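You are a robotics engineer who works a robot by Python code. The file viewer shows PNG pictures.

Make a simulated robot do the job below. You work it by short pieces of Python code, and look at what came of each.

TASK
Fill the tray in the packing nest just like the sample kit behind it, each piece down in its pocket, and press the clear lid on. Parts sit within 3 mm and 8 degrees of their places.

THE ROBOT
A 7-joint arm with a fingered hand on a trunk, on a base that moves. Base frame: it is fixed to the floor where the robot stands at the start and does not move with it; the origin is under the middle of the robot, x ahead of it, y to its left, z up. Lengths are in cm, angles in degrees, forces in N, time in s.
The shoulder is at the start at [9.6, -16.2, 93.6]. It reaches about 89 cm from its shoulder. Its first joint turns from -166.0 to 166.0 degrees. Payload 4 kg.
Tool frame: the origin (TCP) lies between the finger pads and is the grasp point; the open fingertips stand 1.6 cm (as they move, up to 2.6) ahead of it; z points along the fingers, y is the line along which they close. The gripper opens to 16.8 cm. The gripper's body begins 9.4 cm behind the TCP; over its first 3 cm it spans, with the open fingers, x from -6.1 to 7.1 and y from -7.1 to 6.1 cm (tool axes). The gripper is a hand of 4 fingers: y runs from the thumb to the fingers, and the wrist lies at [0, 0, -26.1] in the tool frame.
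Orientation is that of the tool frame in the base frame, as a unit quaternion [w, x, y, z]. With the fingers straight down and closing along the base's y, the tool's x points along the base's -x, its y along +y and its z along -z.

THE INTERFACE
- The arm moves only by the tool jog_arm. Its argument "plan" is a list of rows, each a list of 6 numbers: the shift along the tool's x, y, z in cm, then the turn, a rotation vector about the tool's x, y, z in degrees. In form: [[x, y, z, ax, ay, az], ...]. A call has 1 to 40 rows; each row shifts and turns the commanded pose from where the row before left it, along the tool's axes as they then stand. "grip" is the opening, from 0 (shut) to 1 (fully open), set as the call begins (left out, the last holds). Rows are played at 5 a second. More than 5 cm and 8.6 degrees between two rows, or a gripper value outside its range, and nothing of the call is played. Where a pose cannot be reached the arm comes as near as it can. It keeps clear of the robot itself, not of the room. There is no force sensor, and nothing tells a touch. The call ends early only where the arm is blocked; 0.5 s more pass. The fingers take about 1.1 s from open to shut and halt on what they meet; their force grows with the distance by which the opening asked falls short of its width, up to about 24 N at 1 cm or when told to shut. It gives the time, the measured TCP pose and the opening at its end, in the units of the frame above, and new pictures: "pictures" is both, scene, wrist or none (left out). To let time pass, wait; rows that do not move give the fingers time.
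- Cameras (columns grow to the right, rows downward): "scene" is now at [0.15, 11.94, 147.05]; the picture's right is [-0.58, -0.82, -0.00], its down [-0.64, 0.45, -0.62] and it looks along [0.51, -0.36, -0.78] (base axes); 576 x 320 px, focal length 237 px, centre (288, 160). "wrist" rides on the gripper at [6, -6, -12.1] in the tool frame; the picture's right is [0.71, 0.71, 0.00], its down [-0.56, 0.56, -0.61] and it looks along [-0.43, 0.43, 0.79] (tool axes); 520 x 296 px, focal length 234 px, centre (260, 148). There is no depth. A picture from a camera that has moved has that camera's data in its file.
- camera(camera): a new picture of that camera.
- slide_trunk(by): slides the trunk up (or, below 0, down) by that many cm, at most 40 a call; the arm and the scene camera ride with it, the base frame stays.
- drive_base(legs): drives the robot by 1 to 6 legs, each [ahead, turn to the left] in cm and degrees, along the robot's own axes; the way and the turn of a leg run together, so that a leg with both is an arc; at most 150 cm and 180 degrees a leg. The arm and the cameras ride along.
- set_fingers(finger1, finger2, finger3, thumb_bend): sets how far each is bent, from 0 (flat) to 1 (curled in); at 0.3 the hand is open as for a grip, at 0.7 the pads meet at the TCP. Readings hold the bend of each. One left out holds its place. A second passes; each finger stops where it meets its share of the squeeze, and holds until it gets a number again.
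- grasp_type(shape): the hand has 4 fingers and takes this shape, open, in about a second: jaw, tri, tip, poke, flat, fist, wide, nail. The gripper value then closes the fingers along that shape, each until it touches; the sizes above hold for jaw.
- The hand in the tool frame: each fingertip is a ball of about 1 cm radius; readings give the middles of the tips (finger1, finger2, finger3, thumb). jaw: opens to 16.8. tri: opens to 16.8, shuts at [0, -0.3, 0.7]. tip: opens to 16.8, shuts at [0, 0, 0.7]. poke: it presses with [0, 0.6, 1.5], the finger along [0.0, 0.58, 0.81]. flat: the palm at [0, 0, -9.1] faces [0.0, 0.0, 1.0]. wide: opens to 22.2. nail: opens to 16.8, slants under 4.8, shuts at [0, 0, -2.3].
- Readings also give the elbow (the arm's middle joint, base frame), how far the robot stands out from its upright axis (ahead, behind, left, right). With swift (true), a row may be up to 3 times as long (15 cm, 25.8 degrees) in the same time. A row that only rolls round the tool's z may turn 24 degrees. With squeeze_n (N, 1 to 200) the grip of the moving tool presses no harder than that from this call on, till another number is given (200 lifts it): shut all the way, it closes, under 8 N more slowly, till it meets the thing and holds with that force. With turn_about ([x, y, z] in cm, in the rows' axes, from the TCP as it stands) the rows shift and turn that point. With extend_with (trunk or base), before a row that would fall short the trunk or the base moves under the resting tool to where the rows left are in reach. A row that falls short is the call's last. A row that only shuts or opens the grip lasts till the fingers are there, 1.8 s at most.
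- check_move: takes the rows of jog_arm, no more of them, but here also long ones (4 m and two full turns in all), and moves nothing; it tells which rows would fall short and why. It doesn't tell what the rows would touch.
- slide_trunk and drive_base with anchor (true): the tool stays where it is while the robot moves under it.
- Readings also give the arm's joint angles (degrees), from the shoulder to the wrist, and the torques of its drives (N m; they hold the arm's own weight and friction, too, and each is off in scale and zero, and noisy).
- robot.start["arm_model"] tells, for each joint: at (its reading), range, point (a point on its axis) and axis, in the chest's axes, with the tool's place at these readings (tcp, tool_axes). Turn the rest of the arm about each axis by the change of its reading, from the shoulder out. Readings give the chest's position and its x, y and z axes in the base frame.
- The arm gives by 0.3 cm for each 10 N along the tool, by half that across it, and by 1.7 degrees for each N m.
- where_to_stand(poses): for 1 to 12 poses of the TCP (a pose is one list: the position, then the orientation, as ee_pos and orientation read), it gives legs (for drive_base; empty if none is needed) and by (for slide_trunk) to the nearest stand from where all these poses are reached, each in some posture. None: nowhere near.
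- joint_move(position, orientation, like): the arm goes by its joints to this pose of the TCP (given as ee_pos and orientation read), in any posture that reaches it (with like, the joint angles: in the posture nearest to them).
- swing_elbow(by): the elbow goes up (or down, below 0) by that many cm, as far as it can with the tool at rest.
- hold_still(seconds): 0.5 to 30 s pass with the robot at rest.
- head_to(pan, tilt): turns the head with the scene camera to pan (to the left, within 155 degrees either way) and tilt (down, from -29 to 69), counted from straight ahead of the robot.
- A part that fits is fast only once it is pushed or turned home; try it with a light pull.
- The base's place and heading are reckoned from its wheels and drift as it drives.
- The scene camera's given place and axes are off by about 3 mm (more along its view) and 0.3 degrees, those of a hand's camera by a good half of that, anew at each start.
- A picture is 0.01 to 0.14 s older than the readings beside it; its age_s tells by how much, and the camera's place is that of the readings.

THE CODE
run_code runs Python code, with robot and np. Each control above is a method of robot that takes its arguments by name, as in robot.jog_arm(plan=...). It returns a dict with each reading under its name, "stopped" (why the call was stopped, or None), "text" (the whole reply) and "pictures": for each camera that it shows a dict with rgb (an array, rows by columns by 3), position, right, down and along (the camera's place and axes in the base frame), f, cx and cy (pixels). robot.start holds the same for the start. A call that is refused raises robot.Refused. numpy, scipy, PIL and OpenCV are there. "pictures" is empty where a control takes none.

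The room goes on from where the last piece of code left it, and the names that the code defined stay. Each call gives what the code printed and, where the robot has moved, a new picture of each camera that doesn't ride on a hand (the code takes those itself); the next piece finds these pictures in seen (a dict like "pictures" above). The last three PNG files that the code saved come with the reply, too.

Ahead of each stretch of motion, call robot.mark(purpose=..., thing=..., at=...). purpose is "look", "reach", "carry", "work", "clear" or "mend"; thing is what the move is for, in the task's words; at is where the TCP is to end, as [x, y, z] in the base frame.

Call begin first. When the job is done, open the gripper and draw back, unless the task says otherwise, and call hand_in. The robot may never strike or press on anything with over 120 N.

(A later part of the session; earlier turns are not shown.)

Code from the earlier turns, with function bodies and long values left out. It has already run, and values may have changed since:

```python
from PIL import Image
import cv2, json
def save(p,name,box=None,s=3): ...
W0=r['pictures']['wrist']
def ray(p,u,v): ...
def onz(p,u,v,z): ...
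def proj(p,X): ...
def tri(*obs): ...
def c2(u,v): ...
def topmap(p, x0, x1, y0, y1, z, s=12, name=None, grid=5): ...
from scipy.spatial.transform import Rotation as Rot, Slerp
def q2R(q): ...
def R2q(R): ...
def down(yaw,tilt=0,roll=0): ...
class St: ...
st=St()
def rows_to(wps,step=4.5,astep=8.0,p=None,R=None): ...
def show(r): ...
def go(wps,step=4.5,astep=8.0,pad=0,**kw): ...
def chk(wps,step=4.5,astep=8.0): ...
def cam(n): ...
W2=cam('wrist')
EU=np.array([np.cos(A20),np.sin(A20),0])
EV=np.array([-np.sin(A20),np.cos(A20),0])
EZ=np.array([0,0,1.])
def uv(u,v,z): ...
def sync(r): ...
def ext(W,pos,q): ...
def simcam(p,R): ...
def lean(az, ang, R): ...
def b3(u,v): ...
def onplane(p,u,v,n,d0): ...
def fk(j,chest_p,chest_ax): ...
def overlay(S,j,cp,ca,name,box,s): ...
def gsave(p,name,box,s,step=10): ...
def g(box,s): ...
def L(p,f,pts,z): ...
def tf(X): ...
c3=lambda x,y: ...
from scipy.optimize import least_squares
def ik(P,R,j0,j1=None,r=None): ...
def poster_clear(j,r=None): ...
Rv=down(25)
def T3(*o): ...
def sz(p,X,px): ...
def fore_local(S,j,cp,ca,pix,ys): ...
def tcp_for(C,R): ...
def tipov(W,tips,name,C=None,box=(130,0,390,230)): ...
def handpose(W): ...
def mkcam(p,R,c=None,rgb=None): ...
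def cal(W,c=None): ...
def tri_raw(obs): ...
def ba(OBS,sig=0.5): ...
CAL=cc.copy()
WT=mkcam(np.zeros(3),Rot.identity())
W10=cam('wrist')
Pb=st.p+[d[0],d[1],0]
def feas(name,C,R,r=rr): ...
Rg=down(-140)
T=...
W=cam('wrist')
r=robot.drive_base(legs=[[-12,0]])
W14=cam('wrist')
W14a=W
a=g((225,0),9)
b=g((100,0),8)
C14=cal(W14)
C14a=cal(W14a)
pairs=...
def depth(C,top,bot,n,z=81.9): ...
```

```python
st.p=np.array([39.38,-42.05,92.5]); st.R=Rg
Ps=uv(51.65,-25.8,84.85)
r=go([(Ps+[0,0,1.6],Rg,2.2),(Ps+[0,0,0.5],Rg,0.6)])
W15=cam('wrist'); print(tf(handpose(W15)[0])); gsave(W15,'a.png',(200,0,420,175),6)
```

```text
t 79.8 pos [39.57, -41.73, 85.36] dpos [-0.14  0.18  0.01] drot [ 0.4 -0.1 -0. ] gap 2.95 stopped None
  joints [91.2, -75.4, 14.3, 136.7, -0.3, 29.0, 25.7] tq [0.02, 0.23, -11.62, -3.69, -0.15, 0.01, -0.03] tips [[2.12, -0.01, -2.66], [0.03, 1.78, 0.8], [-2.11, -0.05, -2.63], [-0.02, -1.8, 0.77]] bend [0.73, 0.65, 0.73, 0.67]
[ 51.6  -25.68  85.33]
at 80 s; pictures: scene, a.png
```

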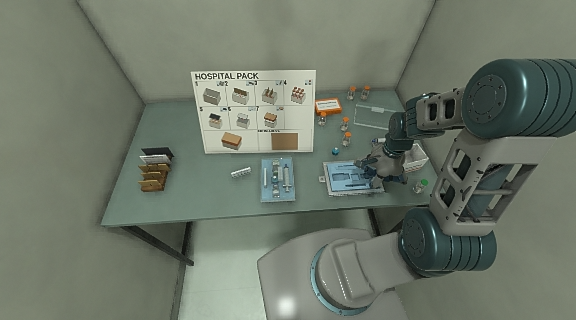

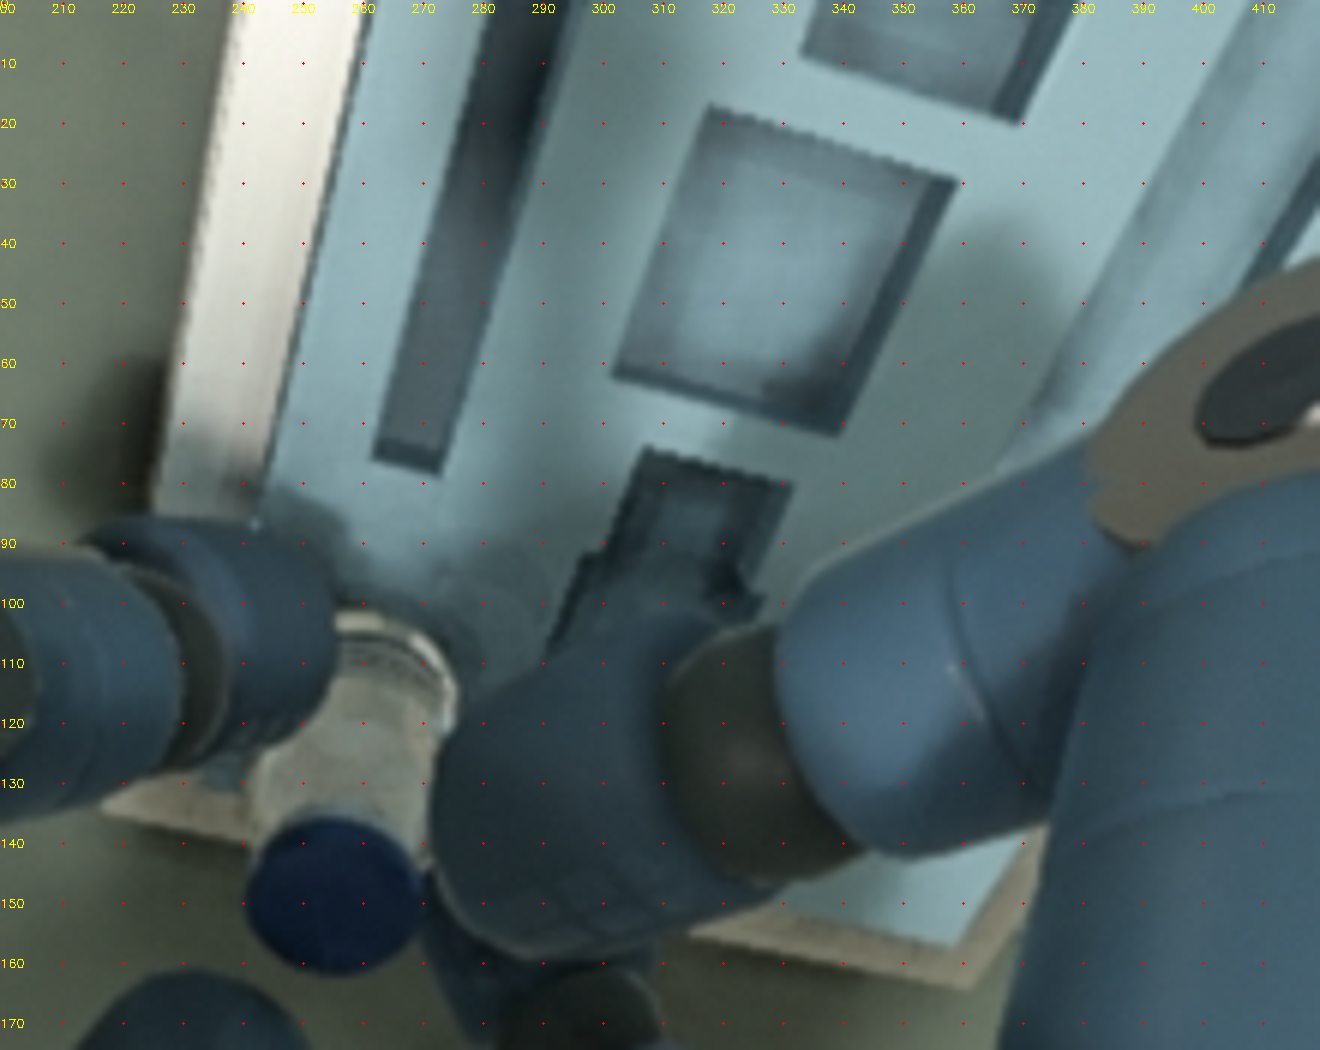

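```python
c=g((200,0),6); C15=cal(W15)
P15={'leaf RN':(370,460),'leaf RF':(442,478),'ad RN':(609,378),'ad RF':(841,439),'bn N':(645,445),'bn F':(796,483),'bs N':(585,551),'bs F':(766,594)}
zs=[]
for k,p in P15.items():
    X,e=tri((C14,*a(*pairs[k][0])),(C15,*c(*p))); print(k,tf(X),e); zs.append(X[2])
X,e=tri((C14,*a(991,75)),(C15,*c(962,178))); print(tf(X),e)
print(np.mean(zs))
for k,p in {'ad LN':(708,102),'gn N':(798,55),'gn F':(1021,127),'tray FR':(955,948)}.items(): print(k,tf(onz(C15,*c(*p),81.85)))
r=go([(Ps-[0,0,0.05],Rg,0.3)])
r=robot.set_fingers(finger2=0.61,thumb_bend=0.61); show(r)
W16=cam('wrist'); print(tf(handpose(W16)[0])); gsave(W16,'a.png',(200,60,330,175),9)
```

```text
leaf RN [ 51.03 -23.61  80.64] [[0.7, 0.0], [-0.9, -0.0]]
leaf RF [ 51.94 -23.56  80.76] [[0.6, -0.0], [-0.8, 0.0]]
ad RN [ 53.33 -21.8   81.26] [[0.8, -0.3], [-1.1, 0.4]]
ad RF [ 56.08 -21.73  81.54] [[1.0, -0.7], [-1.3, 0.9]]
bn N [ 54.02 -22.45  81.22] [[1.0, -0.5], [-1.4, 0.6]]
bn F [ 55.91 -22.38  81.33] [[0.7, -0.5], [-1.0, 0.6]]
bs N [ 53.79 -23.82  81.3 ] [[0.9, -0.3], [-1.1, 0.3]]
bs F [ 56.17 -23.8   81.31] [[0.9, -0.5], [-1.3, 0.6]]
[ 56.01 -18.93  81.65] [[0.7, -1.0], [-1.1, 1.3]]
81.17000000000002
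ad LN [ 53.22 -18.86  81.85]
gn N [ 53.89 -18.27  81.85]
gn F [ 56.28 -18.27  81.85]
tray FR [ 61.04 -27.96  81.85]
t 80.4 pos [39.59, -41.77, 84.73] dpos [-0.12  0.14 -0.07] drot [ 0.4 -0.1 -0. ] gap 2.89 stopped None
  joints [91.0, -75.1, 15.4, 136.8, -0.3, 27.8, 25.6] tq [-0.36, -0.06, -10.97, -3.04, -0.07, 0.05, 0.03] tips [[2.12, -0.01, -2.66], [0.05, 1.93, 0.72], [-2.11, -0.05, -2.63], [-0.02, -1.8, 0.77]] bend [0.73, 0.65, 0.73, 0.67]
t 81.7 pos [39.55, -41.82, 84.68] dpos [-0.16  0.09 -0.12] drot [ 0.4 -0.1 -0. ] gap 3.32 stopped None
  joints [91.0, -75.2, 15.4, 136.8, -0.3, 27.7, 25.6] tq [-0.33, 0.19, -11.57, -3.87, -0.09, 0.02, 0.01] tips [[2.12, -0.01, -2.66], [0.03, 2.38, 0.71], [-2.11, -0.05, -2.63], [0.03, -2.82, 0.71]] bend [0.73, 0.63, 0.73, 0.61]
[ 51.45 -25.76  84.79]
at 82 s; pictures: scene, a.png
```

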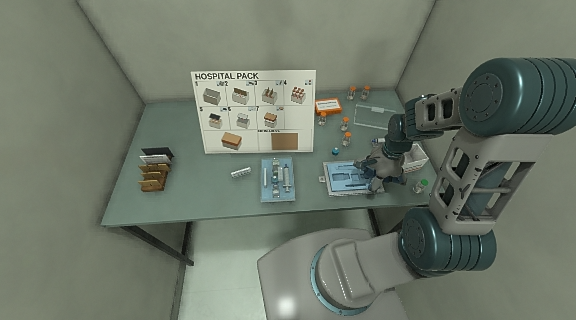

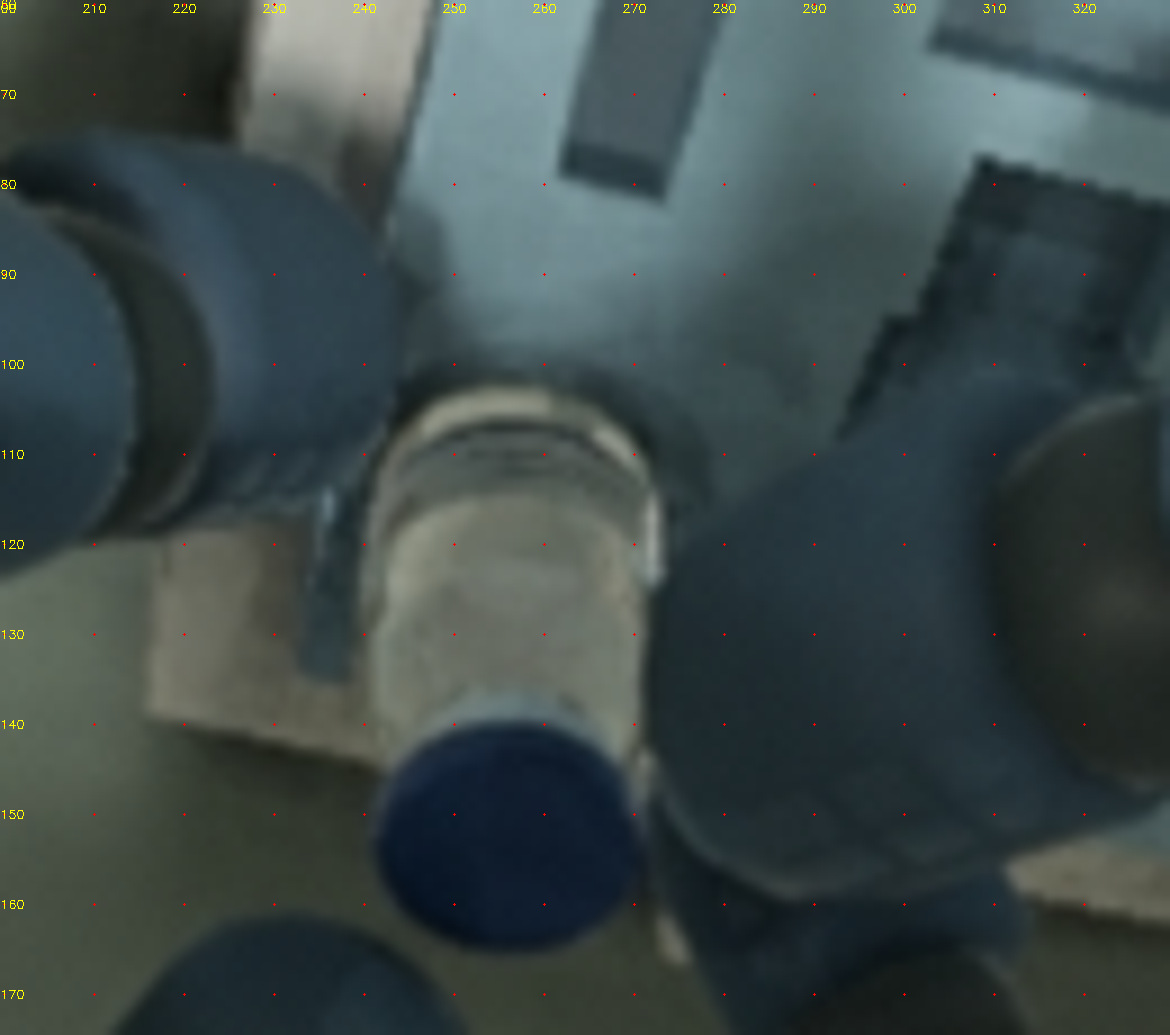

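```python
PIN=np.array([0,0,0.73])
Xt=onplane(WT,256.0,153.0,[0,0,1],-1.6); print('cap in tool',Xt.round(2), onplane(WT,259.3,152.3,[0,0,1],-1.6).round(2), 'bottom near rim',onplane(WT,256.5,102.3,[0,0,1],2.95).round(2))
VB=st.p+Rg.apply([Xt[0],Xt[1],2.95]); print('vial base',tf(VB))
Cg=VB+[0,0,2.45]+Rg.apply([-0.2,0,0])
Rt=lean(40,51,Rg)
T=[(tcp_for(Cg,lean(40,t,Rg)),lean(40,t,Rg)) for t in (7,15,23,31,38,45)]
chk(T+[(tcp_for(Cg,Rt),Rt)],astep=8.2)
robot.mark(purpose='reach',thing='blue vial (slanted grip)',at=tcp_for(Cg,Rt).round(1).tolist())
r=go(T,astep=8.2)
W17=cam('wrist'); hp,hR=handpose(W17); print(tf(hp),'knuckle',tf(hp+hR.apply([-7.75,0,-4.55]))); save(W17,'a.png',None,3); save(cam('scene'),'b.png',(310,110,470,230),8)
```

```text
cap in tool [-0.16 -0.22 -1.6 ] [ 0.01 -0.12 -1.6 ] bottom near rim [ 0.44 -0.85  2.95]
vial base [ 51.38 -25.83  81.85]
7 every row is in reach
fingertips at the last pose, as now bent (base frame): [[38.2, -42.7, 88.0], [40.7, -43.8, 84.3], [36.2, -44.4, 84.7], [37.4, -39.8, 84.3]]
t 83.4 pos [38.78, -42.14, 84.79] dpos [-0.12  0.16 -0.03] drot [ 0.1 -0.4 -0.1] gap 3.33 stopped None
  joints [111.9, -50.9, 40.2, 126.6, -46.9, 23.0, -4.2] tq [0.47, 1.15, -14.48, -2.3, -1.67, 0.17, -0.01] tips [[2.12, -0.01, -2.66], [-0.03, 2.8, 0.71], [-2.11, -0.05, -2.63], [0.03, -2.82, 0.71]] bend [0.73, 0.61, 0.73, 0.61]
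[ 51.05 -26.44  84.86] knuckle [ 46.69 -33.95  82.53]
at 83 s; pictures: scene, a.png, b.png
```

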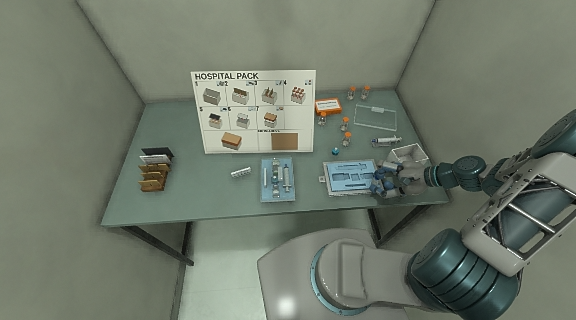

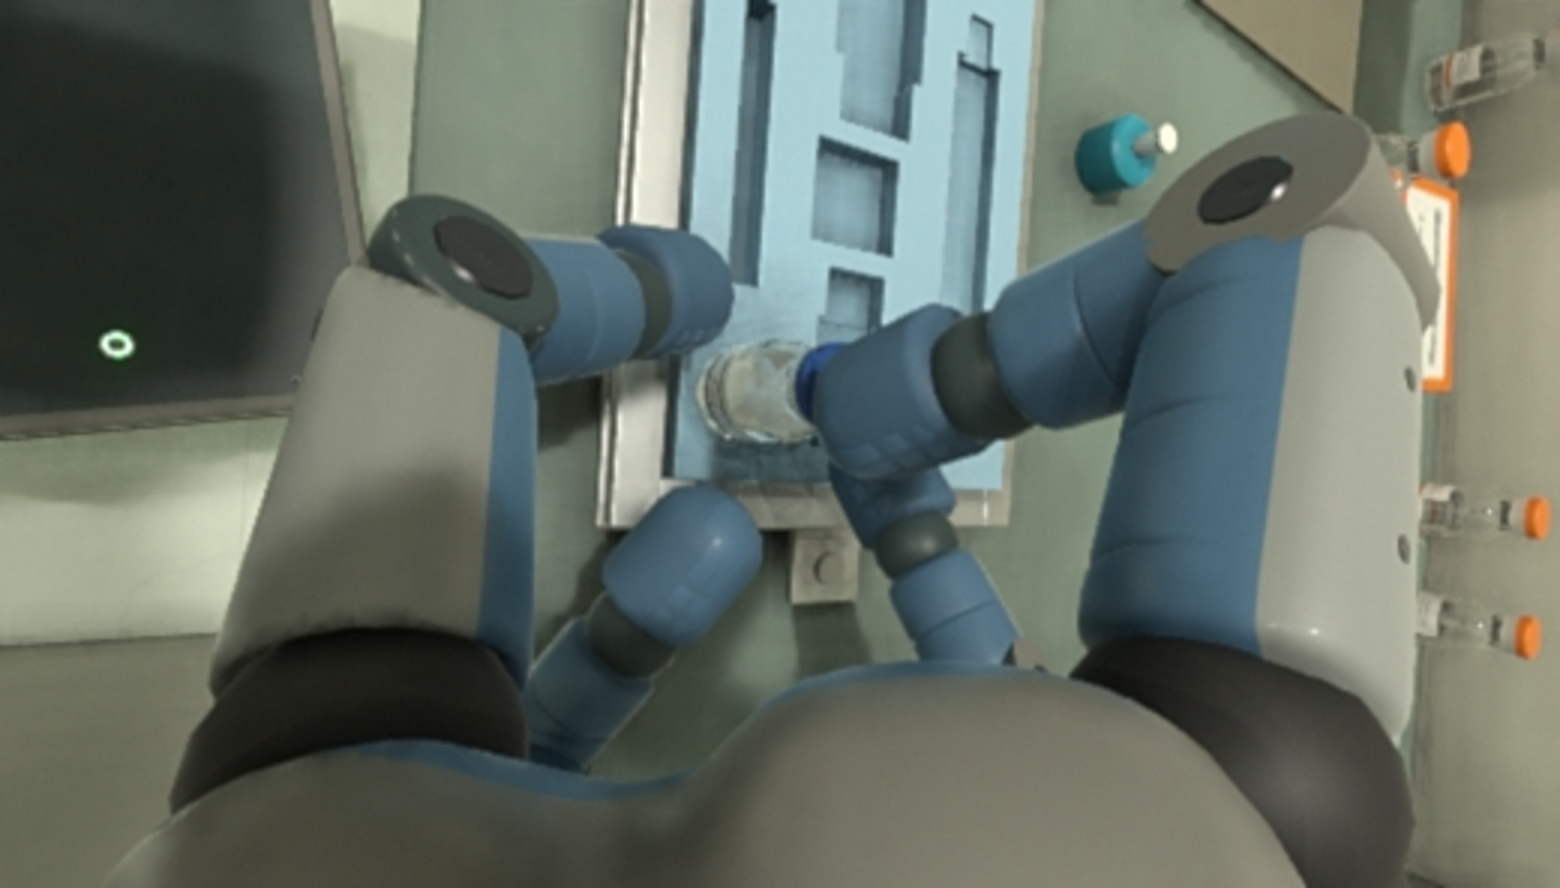

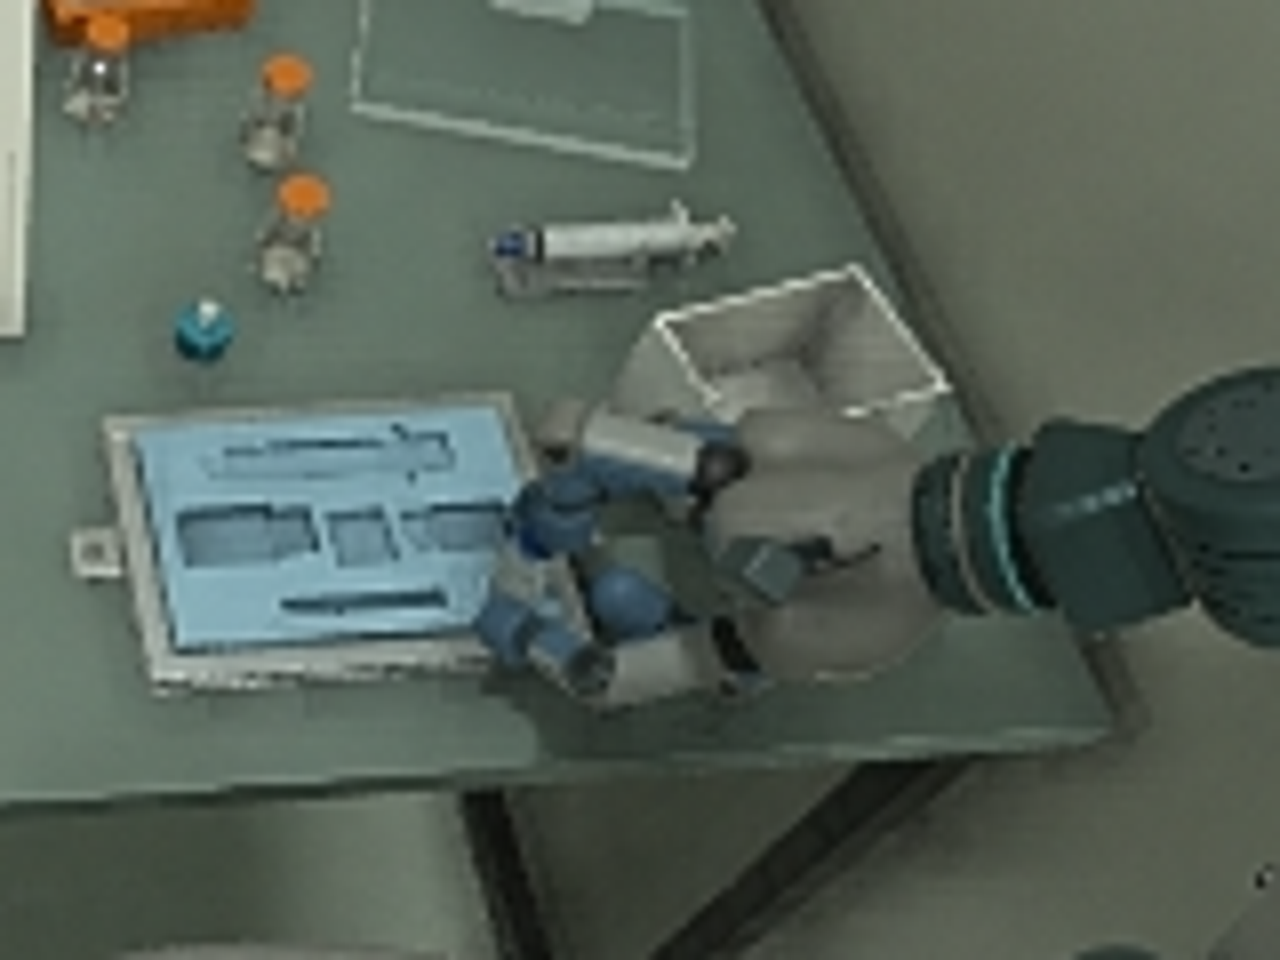

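```python
gsave(W17,'a.png',(220,0,350,115),11)
gsave(W17,'b.png',(200,90,345,205),10)
```

```text
at 83 s; pictures: a.png, b.png
```

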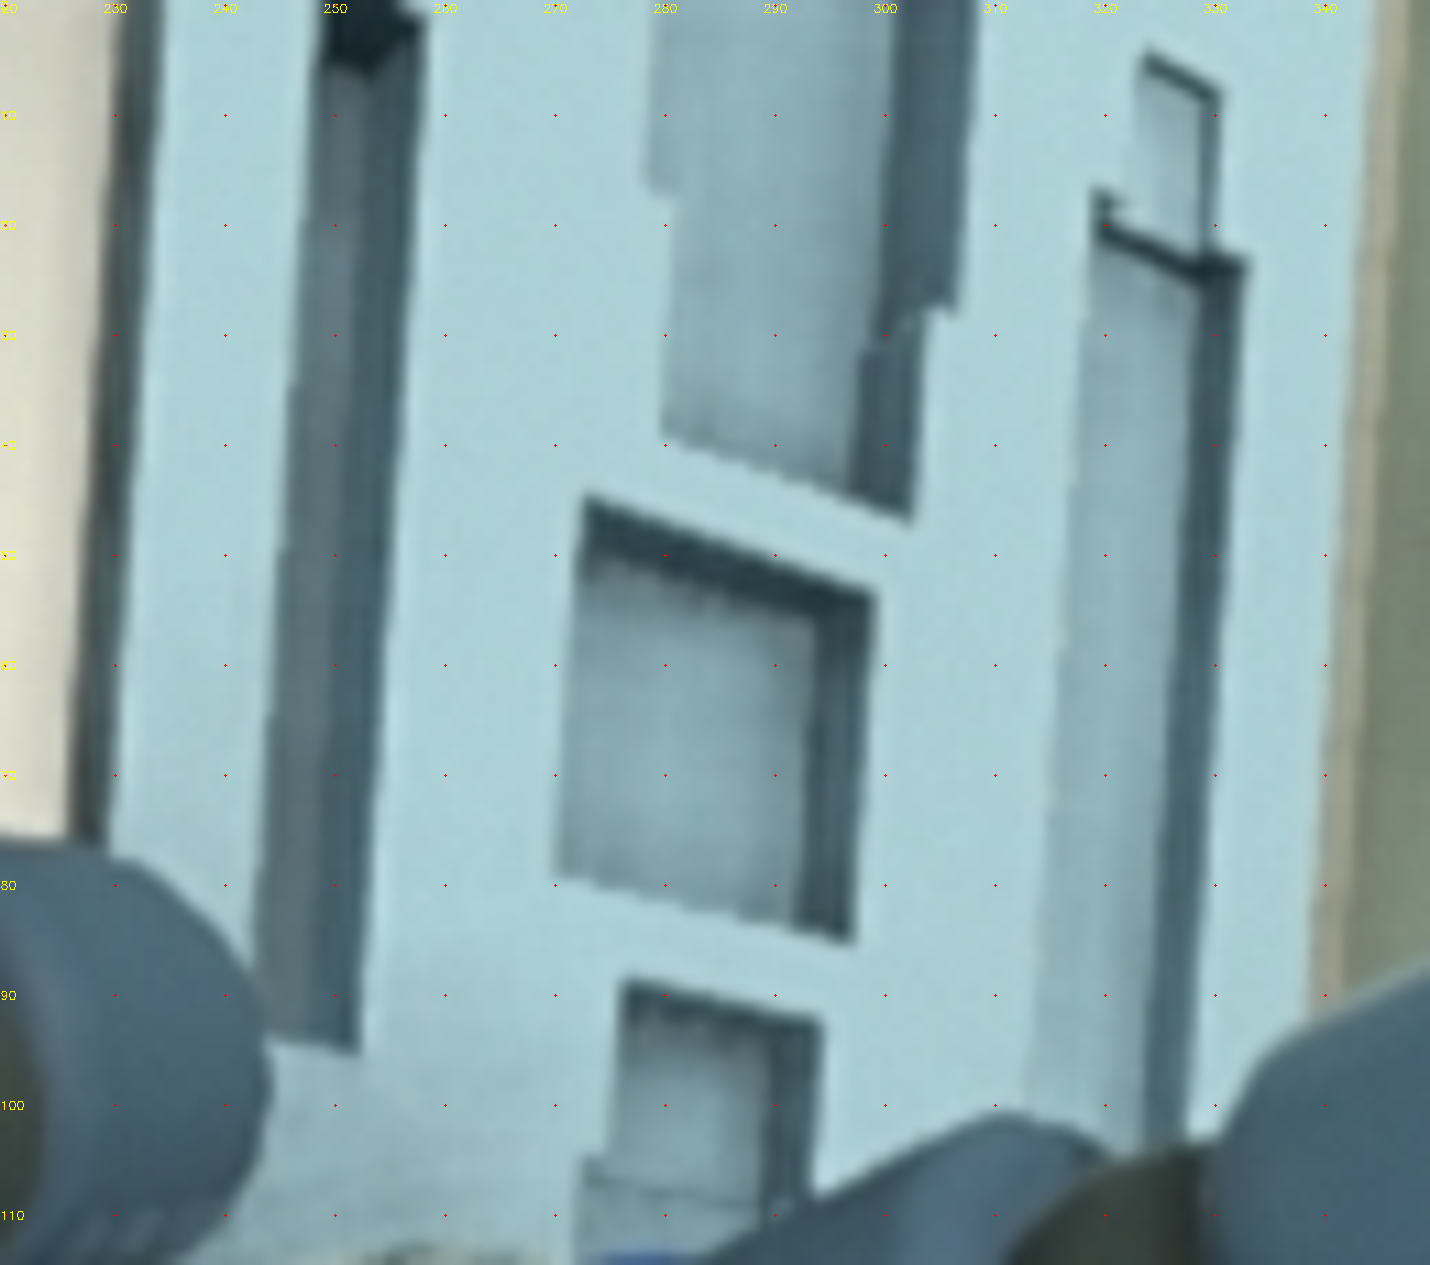

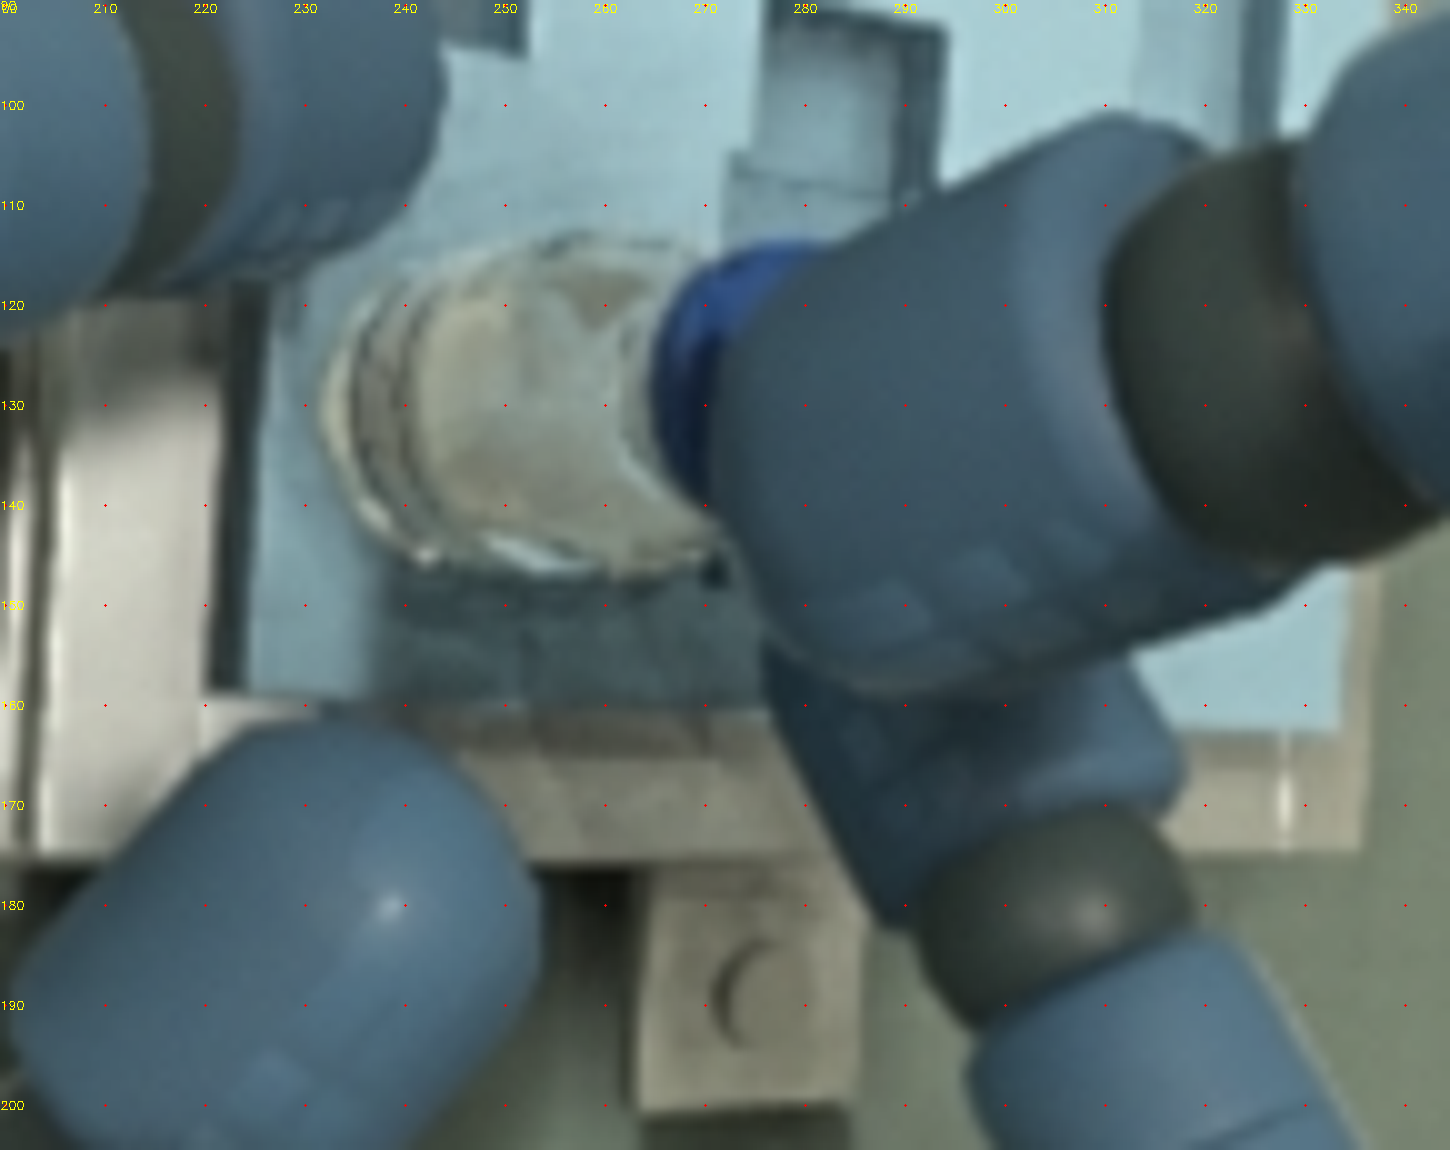

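```python
# tray parameters (a along u, b along v)
TP=dict(A=5.55,B=8.3,l0=-4.5,l1=-3.65,lb0=-3.55,lb1=3.55,am=-0.55,wb=1.18,wbn=0.93,wa=1.36,wg=1.45,wgn=1.18,b0=-7.2,b1=-3.8,b2=-2.45,a0=-1.8,a1=0.9,g0=1.5,g1=3.25,g2=7.5,sa=3.4,ws=0.9,wf=1.57,wt=0.48,s0=-5.55,f0=-3.65,f1=-3.2,s1=4.75,s2=5.8)
def tpts(t):
    D={}
    def pr(n,c,w,b): D[n+'N']=(c-w,b); D[n+'F']=(c+w,b)
    pr('trR',0,t['A'],-t['B']);pr('trL',0,t['A'],t['B'])
    lc=(t['l0']+t['l1'])/2; lw=(t['l1']-t['l0'])/2; pr('lfR',lc,lw,t['lb0']);pr('lfL',lc,lw,t['lb1'])
    m=t['am']; pr('bb',m,t['wb'],t['b0']);pr('bs',m,t['wb'],t['b1']);pr('bn',m,t['wbn'],t['b2']);pr('adR',m,t['wa'],t['a0']);pr('adL',m,t['wa'],t['a1'])
    pr('gn',m,t['wgn'],t['g0']);pr('gs',m,t['wg'],t['g1']);pr('gb',m,t['wg'],t['g2'])
    s=t['sa']; pr('syR',s,t['ws'],t['s0']);pr('syL',s,t['ws'],t['s1']);pr('flR',s,t['wf'],t['f0']);pr('flL',s,t['wf'],t['f1']);pr('tip',s,t['wt'],t['s2'])
    return D
def mk(f,d): return {k:f(*v) for k,v in d.items()}
VIEWS=[
 (W2,0,mk(g((220,0),9),dict(bbN=(385,258),bbF=(463,413),bsF=(680,283),bsN=(607,117),bnN=(708,77),bnF=(763,213),adRF=(812,203),adLF=(1003,90),gnF=(1056,86),gsF=(1190,37),syRN=(623,470),syRF=(677,578),syLF=(1361,203),syLN=(1328,70),flRN=(728,360),flLN=(757,343),flRF=(812,555),flLF=(840,538),trRF=(555,738),trRN=(165,25)))),
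 (W0,0,mk(g((130,0),11),dict(adLF=(176,527),adLN=(305,447),adRN=(185,275),gnF=(186,575),gnN=(300,505),gsN=(390,603),gsF=(245,680),gbF=(415,915),gbN=(553,845),syLF=(160,838),syLN=(235,797),tipF=(228,902),tipN=(270,877),lfRF=(196,112),lfRN=(236,88),lfLN=(543,560),lfLF=(503,581),trLF=(262,1062),trLN=(778,797)))),
 (W14a,1,mk(g((100,0),8),dict(lfRN=(249,286),lfRF=(328,305),adRN=(462,192),adRF=(718,260),bnN=(521,267),bnF=(697,311),bsN=(499,386),bsF=(711,437),syRN=(853,618),syRF=(997,651),flRN=(812,452),flLN=(816,408),flRF=(1078,518),flLF=(1084,474),trRN=(192,672)))),
 (W10,1,mk(g((240,0),5),dict(syLF=(561,276),syLN=(698,161),tipF=(647,328),tipN=(721,269),gbN=(1195,60)))),
 (W14,2,mk(g((225,0),9),dict(lfRN=(346,403),lfRF=(429,425),adRN=(612,302),adRF=(869,379),bnN=(650,386),bnF=(826,431),bsN=(587,512),bsF=(793,570),syRN=(893,765),syRF=(1040,801),flRN=(910,586),flRF=(1171,658),flLN=(927,540),flLF=(1193,613),bbN=(489,811),bbF=(685,859),adLF=(991,75)))),
 (W15,2,mk(g((200,0),6),dict(lfRN=(370,460),lfRF=(442,478),adRN=(609,378),adRF=(841,439),bnN=(645,445),bnF=(796,483),bsN=(585,551),bsF=(766,594),adLF=(962,178),adLN=(708,102),gnN=(798,55),gnF=(1021,127),trRF=(955,948)))),
 (W17,2,{**mk(g((220,0),11),dict(lfRF=(360,1056),lfLF=(431,13),adLN=(582,491),adLF=(879,594),adRF=(853,948),adRN=(553,875),bnN=(621,975),bnF=(826,1019),bsN=(580,1155),gnN=(660,435),gnF=(914,528),gsN=(642,188),gsF=(960,320),syLN=(1092,184),syLF=(1252,257),tipN=(1143,47),tipF=(1224,90))),**mk(g((200,90),10),dict(trRN=(247,692),trRF=(1340,732)))}),
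]
def tray2w(ab,pose,z): 
    ab=np.atleast_2d(ab); c_,s_=np.cos(np.radians(pose[2])),np.sin(np.radians(pose[2]))
    u=pose[0]+c_*ab[:,0]-s_*ab[:,1]; v=pose[1]+s_*ab[:,0]+c_*ab[:,1]
    return u[:,None]*EU+v[:,None]*EV+np.atleast_1d(z)[:,None]*EZ
def fit_all():
    keys=list(TP); n=len(keys); HP=[handpose(W) for W,_,_ in VIEWS]
    x0=np.r_[[TP[k] for k in keys],CAL,[55,-20,0]*3,81.85,np.zeros(6*len(VIEWS))]
    def res(x):
        t=dict(zip(keys,x[:n])); D=tpts(t); c_=x[n:n+6]; poses=x[n+6:n+15].reshape(3,3); z=x[n+15]; nz=x[n+16:].reshape(-1,6); out=[]
        for (W,fr,ob),(p,R),e in zip(VIEWS,HP,nz):
            C=mkcam(p+e[:3],Rot.from_rotvec(e[3:],degrees=True)*R,c_)
            X=tray2w(np.array([D[k] for k in ob]),poses[fr],z); out+=list(((proj(C,X)-np.array(list(ob.values())))/0.35).ravel())
        m=len(out)
        out+=list(c_[:3]/0.2)+list(c_[3:]/0.2)+list((nz/[.08,.08,.08,.12,.12,.12]).ravel())+list((x[:n]-x0[:n])/1.0)
        res.m=m; return np.array(out)
    s=least_squares(res,x0,loss='soft_l1'); x=s.x; sd=np.sqrt(np.diag(np.linalg.inv(s.jac.T@s.jac)))
    print('rms',np.sqrt(np.mean(s.fun[:res.m]**2))*0.35); print({k:round(float(v),2) for k,v in zip(keys,x[:n])})
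    print('cal',x[n:n+6].round(2),sd[n:n+6].round(2)); print('poses',x[n+6:n+15].round(2),'z',x[n+15].round(2),sd[n+15].round(2)); print(x[n+16:].reshape(-1,6).round(2))
    return dict(zip(keys,x[:n])),x[n:n+6],x[n+12:n+15],x[n+15]
TP,CAL,TPOSE,ZT=fit_all(); WT=mkcam(np.zeros(3),Rot.identity()); TD=tpts(TP)
C17=cal(W17); h=g((220,0),11)
print('depths',depth(C17,h(868,750),h(806,750),EU),depth(C17,h(820,1100),h(763,1100),EU),depth(C17,h(972,150),h(888,150),EU),depth(C17,h(918,420),h(856,420),EU),depth(C17,h(1218,650),h(1173,650),EU),depth(C17,h(1218,170),h(1199,170),EU),depth(C17,h(388,600),h(340,600),EU))
```

```text
rms 1.0492360682162178
{'A': 5.6, 'B': 8.45, 'l0': -4.51, 'l1': -3.67, 'lb0': -3.54, 'lb1': 3.64, 'am': -0.62, 'wb': 1.18, 'wbn': 0.94, 'wa': 1.31, 'wg': 1.32, 'wgn': 1.28, 'b0': -7.4, 'b1': -3.96, 'b2': -2.59, 'a0': -1.95, 'a1': 0.81, 'g0': 1.29, 'g1': 3.04, 'g2': 7.55, 'sa': 3.37, 'ws': 0.91, 'wf': 1.57, 'wt': 0.5, 's0': -5.72, 'f0': -3.82, 'f1': -3.32, 's1': 4.57, 's2': 5.88}
cal [-0.09 -0.06 -0.06  0.03 -0.07 -0.06] [0.09 0.09 0.14 0.15 0.15 0.17]
poses [ 55.08 -20.12  -0.09  55.38 -19.79   0.55  55.38 -19.65   0.5 ] z 81.83 0.13
[[-0.01 -0.06  0.   -0.06  0.01  0.02]
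 [ 0.01  0.06 -0.    0.05  0.    0.01]
 [ 0.03  0.04 -0.04  0.01 -0.02 -0.08]
 [-0.03 -0.04  0.29  0.03  0.05  0.08]
 [ 0.07  0.03 -0.03  0.05 -0.01 -0.05]
 [-0.05 -0.04  0.01  0.01 -0.01 -0.03]
 [-0.01  0.01 -0.02 -0.04  0.07  0.11]]
depths 0.79 0.72 1.06 0.78 0.52 0.22 0.73
at 83 s; pictures: none, as the robot has not moved
```

```python
def pnp(W,ob,z=None,verbose=True):
    C=cal(W); z=ZT if z is None else z
    f=lambda x:(proj(C,tray2w(np.array([TD[k] for k in ob]),x[:3],z+x[3]))-np.array(list(ob.values())))
    s=least_squares(lambda x:np.r_[f(x).ravel()/0.35,x[3]/0.1,(x[2]-TPOSE[2])/0.3],[*TPOSE,0],loss='soft_l1')
    if verbose: print('pose',s.x.round(2),{k:e.round(1).tolist() for k,e in zip(ob,f(s.x)) if np.abs(e).max()>0.8})
    return s.x
for W_,fr,ob in VIEWS: pnp(W_,ob)
```

```text
pose [ 55.07 -20.03  -0.1    0.  ] {'adRF': [0.6, 1.2], 'adLF': [0.8, 1.0], 'gnF': [-1.3, -1.2], 'gsF': [-1.6, -4.0]}
pose [ 55.11 -20.2    0.19   0.  ] {'adLF': [-0.9, 0.9], 'adLN': [-0.7, 1.3], 'adRN': [-1.1, 0.7], 'gnF': [0.2, -0.9], 'gnN': [1.4, -1.2], 'gsF': [1.5, -1.1], 'gbF': [2.1, -0.6], 'gbN': [0.9, 0.1], 'trLF': [-1.1, 0.2]}
pose [ 5.535e+01 -1.985e+01  6.800e-01  4.000e-02] {'adRN': [2.9, 0.4], 'adRF': [1.4, -0.1]}
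pose [ 55.39 -19.72   0.39  -0.31] {}
pose [ 5.531e+01 -1.971e+01  6.100e-01  4.000e-02] {'adRN': [2.9, 0.8], 'adRF': [1.5, -0.0], 'adLF': [1.2, -0.0]}
pose [ 5.54e+01 -1.96e+01  5.60e-01 -1.00e-02] {'adRN': [4.0, 0.4], 'adRF': [1.6, -0.0], 'adLF': [2.1, 0.2], 'adLN': [4.5, 0.7], 'gnN': [-6.6, -0.4], 'gnF': [-4.2, -0.1]}
pose [ 5.540e+01 -1.966e+01  3.300e-01  4.000e-02] {'adLN': [2.8, 0.5], 'adLF': [1.2, -0.2], 'adRF': [1.3, -0.1], 'adRN': [3.1, 0.1], 'gnN': [-3.5, -0.4], 'gnF': [-1.9, 0.1], 'gsF': [-4.3, -1.4]}
at 83 s; pictures: none, as the robot has not moved
```

```python
TP.update(aa=-0.8,ag=-0.3)
_tp=tpts
def tpts(t):
    D=_tp(t)
    def pr(n,c,w,b): D[n+'N']=(c-w,b); D[n+'F']=(c+w,b)
    pr('adR',t['aa'],t['wa'],t['a0']);pr('adL',t['aa'],t['wa'],t['a1']);m=t['ag'];pr('gn',m,t['wgn'],t['g0']);pr('gs',m,t['wg'],t['g1']);pr('gb',m,t['wg'],t['g2'])
    return D
TP,CAL,TPOSE,ZT=fit_all(); WT=mkcam(np.zeros(3),Rot.identity()); TD=tpts(TP)
for W_,fr,ob in VIEWS: pnp(W_,ob)
# vial overlay
def circ(c,ax,r,n=48):
    ax=np.array(ax,float);ax/=np.linalg.norm(ax); e1=np.cross(ax,[.3,.5,.81]);e1/=np.linalg.norm(e1);e2=np.cross(ax,e1); t=np.linspace(0,2*np.pi,n,endpoint=False)
    return c+r*(np.outer(np.cos(t),e1)+np.outer(np.sin(t),e2))
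def draw(W,C,sets,name,box,s,cols=[(255,255,0),(255,0,0),(0,255,0),(255,0,255)]):
    im=np.array(Image.fromarray(W['rgb']).crop(box).resize(((box[2]-box[0])*s,(box[3]-box[1])*s),Image.BICUBIC))
    for i,P in enumerate(sets):
        for q in proj(C,np.array(P)): cv2.circle(im,(int((q[0]-box[0]+.5)*s),int((q[1]-box[1]+.5)*s)),1,cols[i%len(cols)],-1)
    Image.fromarray(im).save(name)
def vialpts(b,ax,r,hb,rc,H): ax=np.array(ax,float); return np.vstack([circ(b,ax,r),circ(b+hb*ax,ax,r),circ(b+H*ax,ax,rc)])
hp16,hR16=handpose(W16); Xt=onplane(WT,256.0,153.0,[0,0,1],-1.6); VBm=hp16+hR16.apply([Xt[0],Xt[1],2.95]); print(Xt,tf(VBm))
draw(W17,cal(W17),[vialpts(VBm,EZ,1.05,2.9,0.86,4.55)],'a.png',(215,95,305,165),14)
draw(W16,cal(W16),[vialpts(VBm,EZ,1.05,2.9,0.86,4.55)],'b.png',(215,90,305,175),12)
hp,hR=handpose(W17); print('vial base in tool',hR.inv().apply(VBm-hp).round(2),'pinch-vial',tf(hp+hR.apply(PIN)-VBm))
```

```text
rms 0.19084443481772934
{'A': 5.59, 'B': 8.45, 'l0': -4.5, 'l1': -3.66, 'lb0': -3.55, 'lb1': 3.63, 'am': -0.6, 'wb': 1.18, 'wbn': 0.94, 'wa': 1.38, 'wg': 1.5, 'wgn': 1.2, 'b0': -7.39, 'b1': -3.96, 'b2': -2.6, 'a0': -1.99, 'a1': 0.76, 'g0': 1.34, 'g1': 3.06, 'g2': 7.47, 'sa': 3.37, 'ws': 0.9, 'wf': 1.57, 'wt': 0.49, 's0': -5.72, 'f0': -3.82, 'f1': -3.32, 's1': 4.54, 's2': 5.83, 'aa': -0.81, 'ag': -0.31}
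cal [-0.08 -0.03 -0.02 -0.04 -0.11 -0.04] [0.08 0.08 0.13 0.14 0.15 0.16]
poses [ 55.07 -20.09   0.07  55.41 -19.83   0.56  55.39 -19.66   0.48] z 81.85 0.13
[[-0.02 -0.03 -0.01 -0.04  0.02  0.08]
 [ 0.02  0.03  0.01  0.04 -0.03 -0.04]
 [ 0.03  0.02 -0.01  0.01 -0.03 -0.04]
 [-0.03 -0.02  0.06  0.01  0.03  0.04]
 [ 0.07  0.03 -0.04  0.02 -0.02  0.01]
 [-0.05 -0.04  0.01  0.   -0.01 -0.04]
 [-0.01  0.01 -0.01 -0.    0.07  0.03]]
pose [ 5.509e+01 -2.004e+01 -5.000e-02  2.000e-02] {}
pose [ 5.508e+01 -2.014e+01  3.900e-01 -3.000e-02] {}
pose [ 5.539e+01 -1.987e+01  6.100e-01  1.000e-02] {}
pose [ 55.42 -19.79   0.46  -0.07] {}
pose [ 5.534e+01 -1.972e+01  4.700e-01  5.000e-02] {}
pose [ 5.542e+01 -1.960e+01  5.400e-01 -1.000e-02] {}
pose [ 5.540e+01 -1.967e+01  4.300e-01  3.000e-02] {}
[-0.24784319 -0.18064375 -1.6       ] [ 51.18 -25.87  81.84]
vial base in tool [-1.76 -0.19  2.52] pinch-vial [ 0.14 -0.13  2.51]
at 83 s; pictures: a.png, b.png
```

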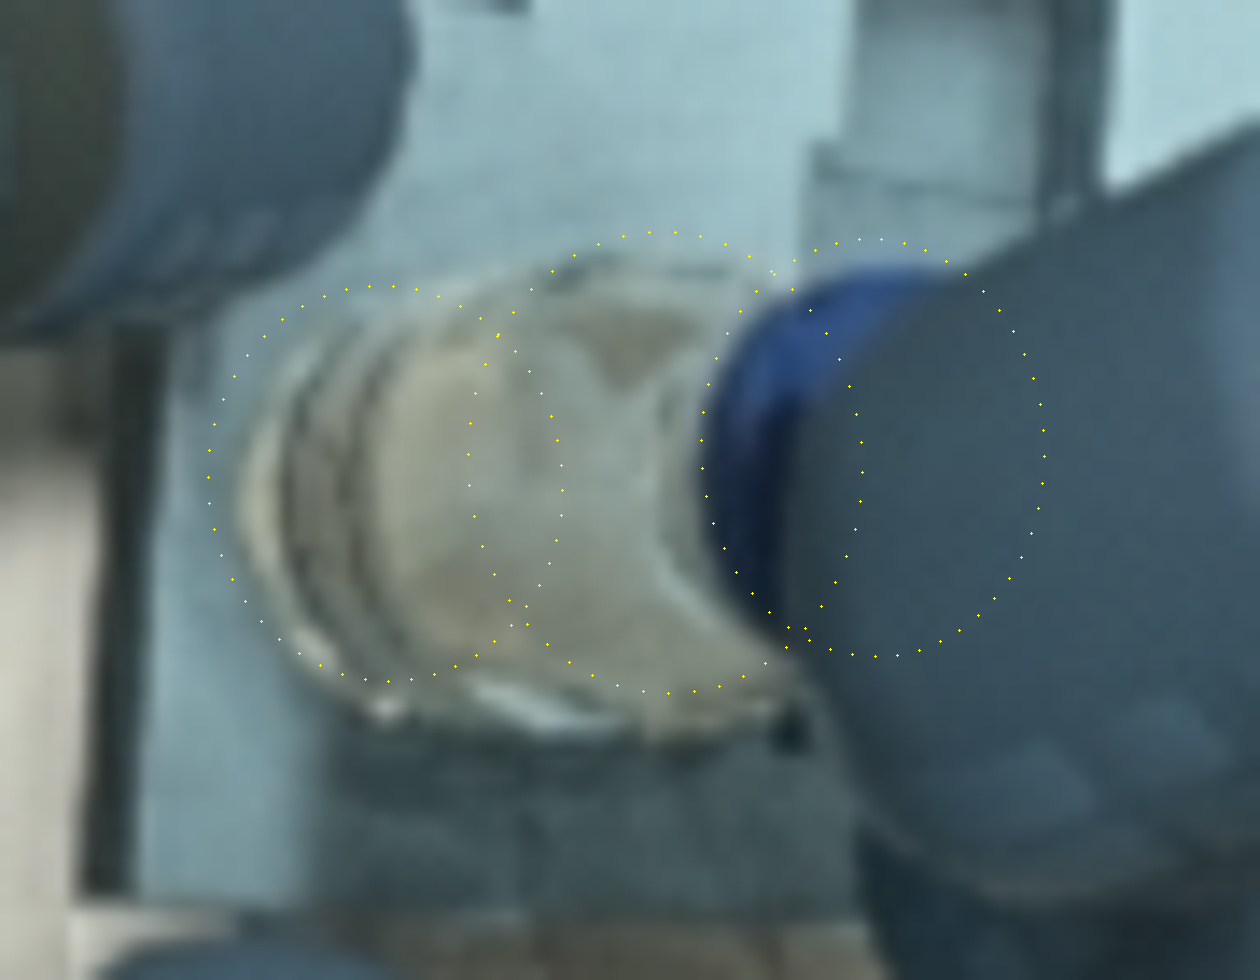

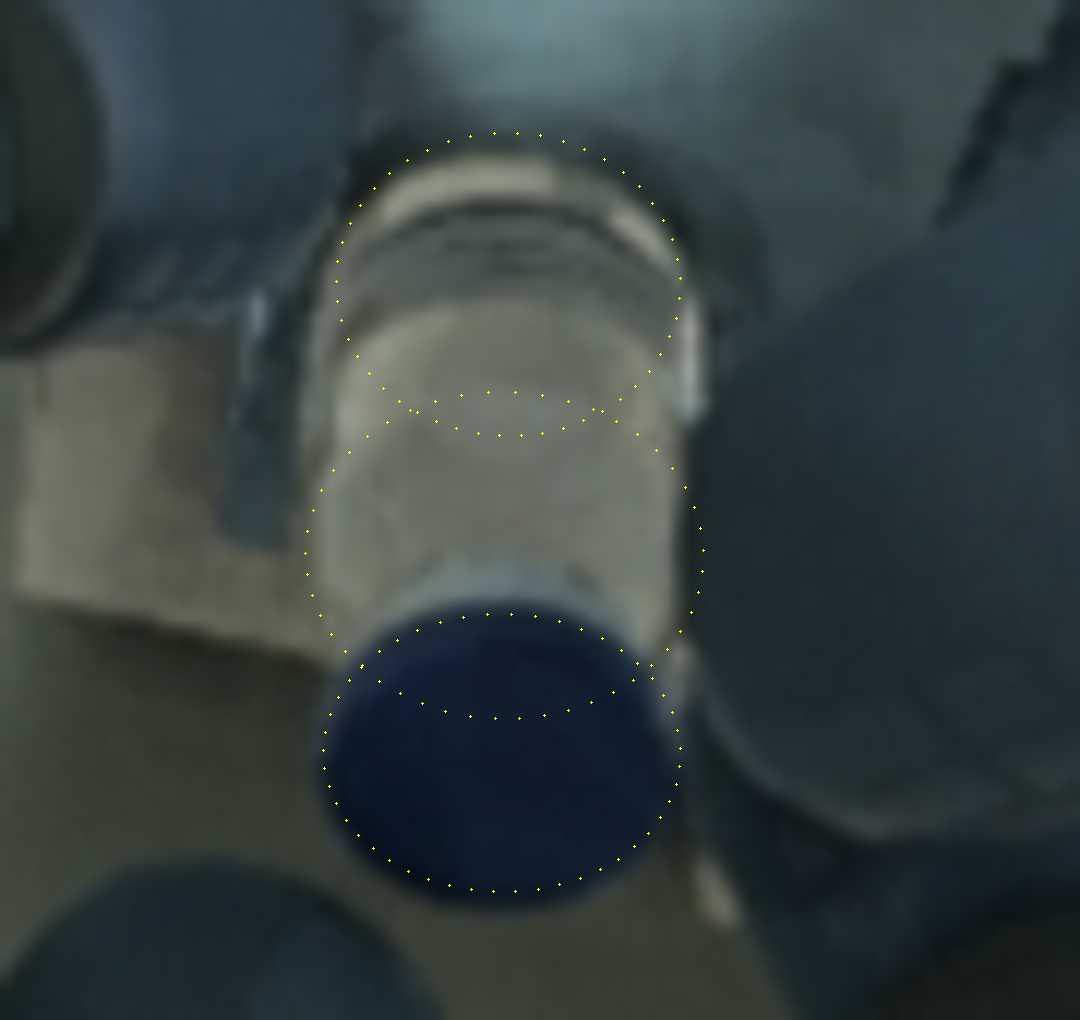

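```python
Cg=Cg+uv(-0.15,-0.15,-0.1)
r=go([(tcp_for(Cg,Rt),Rt)],astep=4)
r=robot.set_fingers(finger2=0.672,thumb_bend=0.672); show(r)
r=go([(st.p,Rt)],pad=1)
W18=cam('wrist'); hp,hR=handpose(W18); print('pinch',tf(hp+hR.apply(PIN)),'knuckle',tf(hp+hR.apply([-7.75,0,-4.55])))
draw(W18,cal(W18),[vialpts(uv(51.25,-26.0,81.85),EZ,1.08,2.85,0.88,4.55)],'a.png',(215,90,305,165),14)
```

```text
t 84.3 pos [38.54, -42.36, 84.61] dpos [-0.13  0.07 -0.05] drot [ 0.  -0.2 -0.2] gap 3.33 stopped None
  joints [115.0, -50.6, 47.2, 121.4, -52.4, 25.1, -5.5] tq [0.84, 0.85, -14.9, -1.7, -1.8, 0.04, 0.01] tips [[2.12, -0.01, -2.66], [-0.03, 2.8, 0.71], [-2.11, -0.05, -2.63], [0.03, -2.82, 0.71]] bend [0.73, 0.61, 0.73, 0.61]
t 85.5 pos [38.51, -42.36, 84.6] dpos [-0.16  0.07 -0.06] drot [ 0.  -0.2 -0.2] gap 2.78 stopped None
  joints [115.1, -50.6, 47.1, 121.5, -52.4, 25.0, -5.5] tq [0.12, 0.87, -16.08, -2.1, -1.72, 0.09, 0.03] tips [[2.12, -0.01, -2.66], [-0.05, 2.37, 0.71], [-2.11, -0.05, -2.63], [0.0, -1.8, 0.69]] bend [0.73, 0.63, 0.73, 0.67]
t 86.3 pos [38.51, -42.36, 84.63] dpos [-0.16  0.07 -0.03] drot [ 0.  -0.2 -0.2] gap 2.68 stopped None
  joints [115.1, -50.6, 47.1, 121.5, -52.4, 25.1, -5.5] tq [0.57, 1.01, -15.91, -1.98, -1.51, 0.08, 0.04] tips [[2.12, -0.01, -2.66], [-0.06, 2.43, 0.79], [-2.11, -0.05, -2.63], [0.04, -1.46, 0.7]] bend [0.73, 0.63, 0.73, 0.68]
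pinch [ 50.99 -26.17  84.24] knuckle [ 46.5  -33.92  81.48]
at 86 s; pictures: scene, a.png
```

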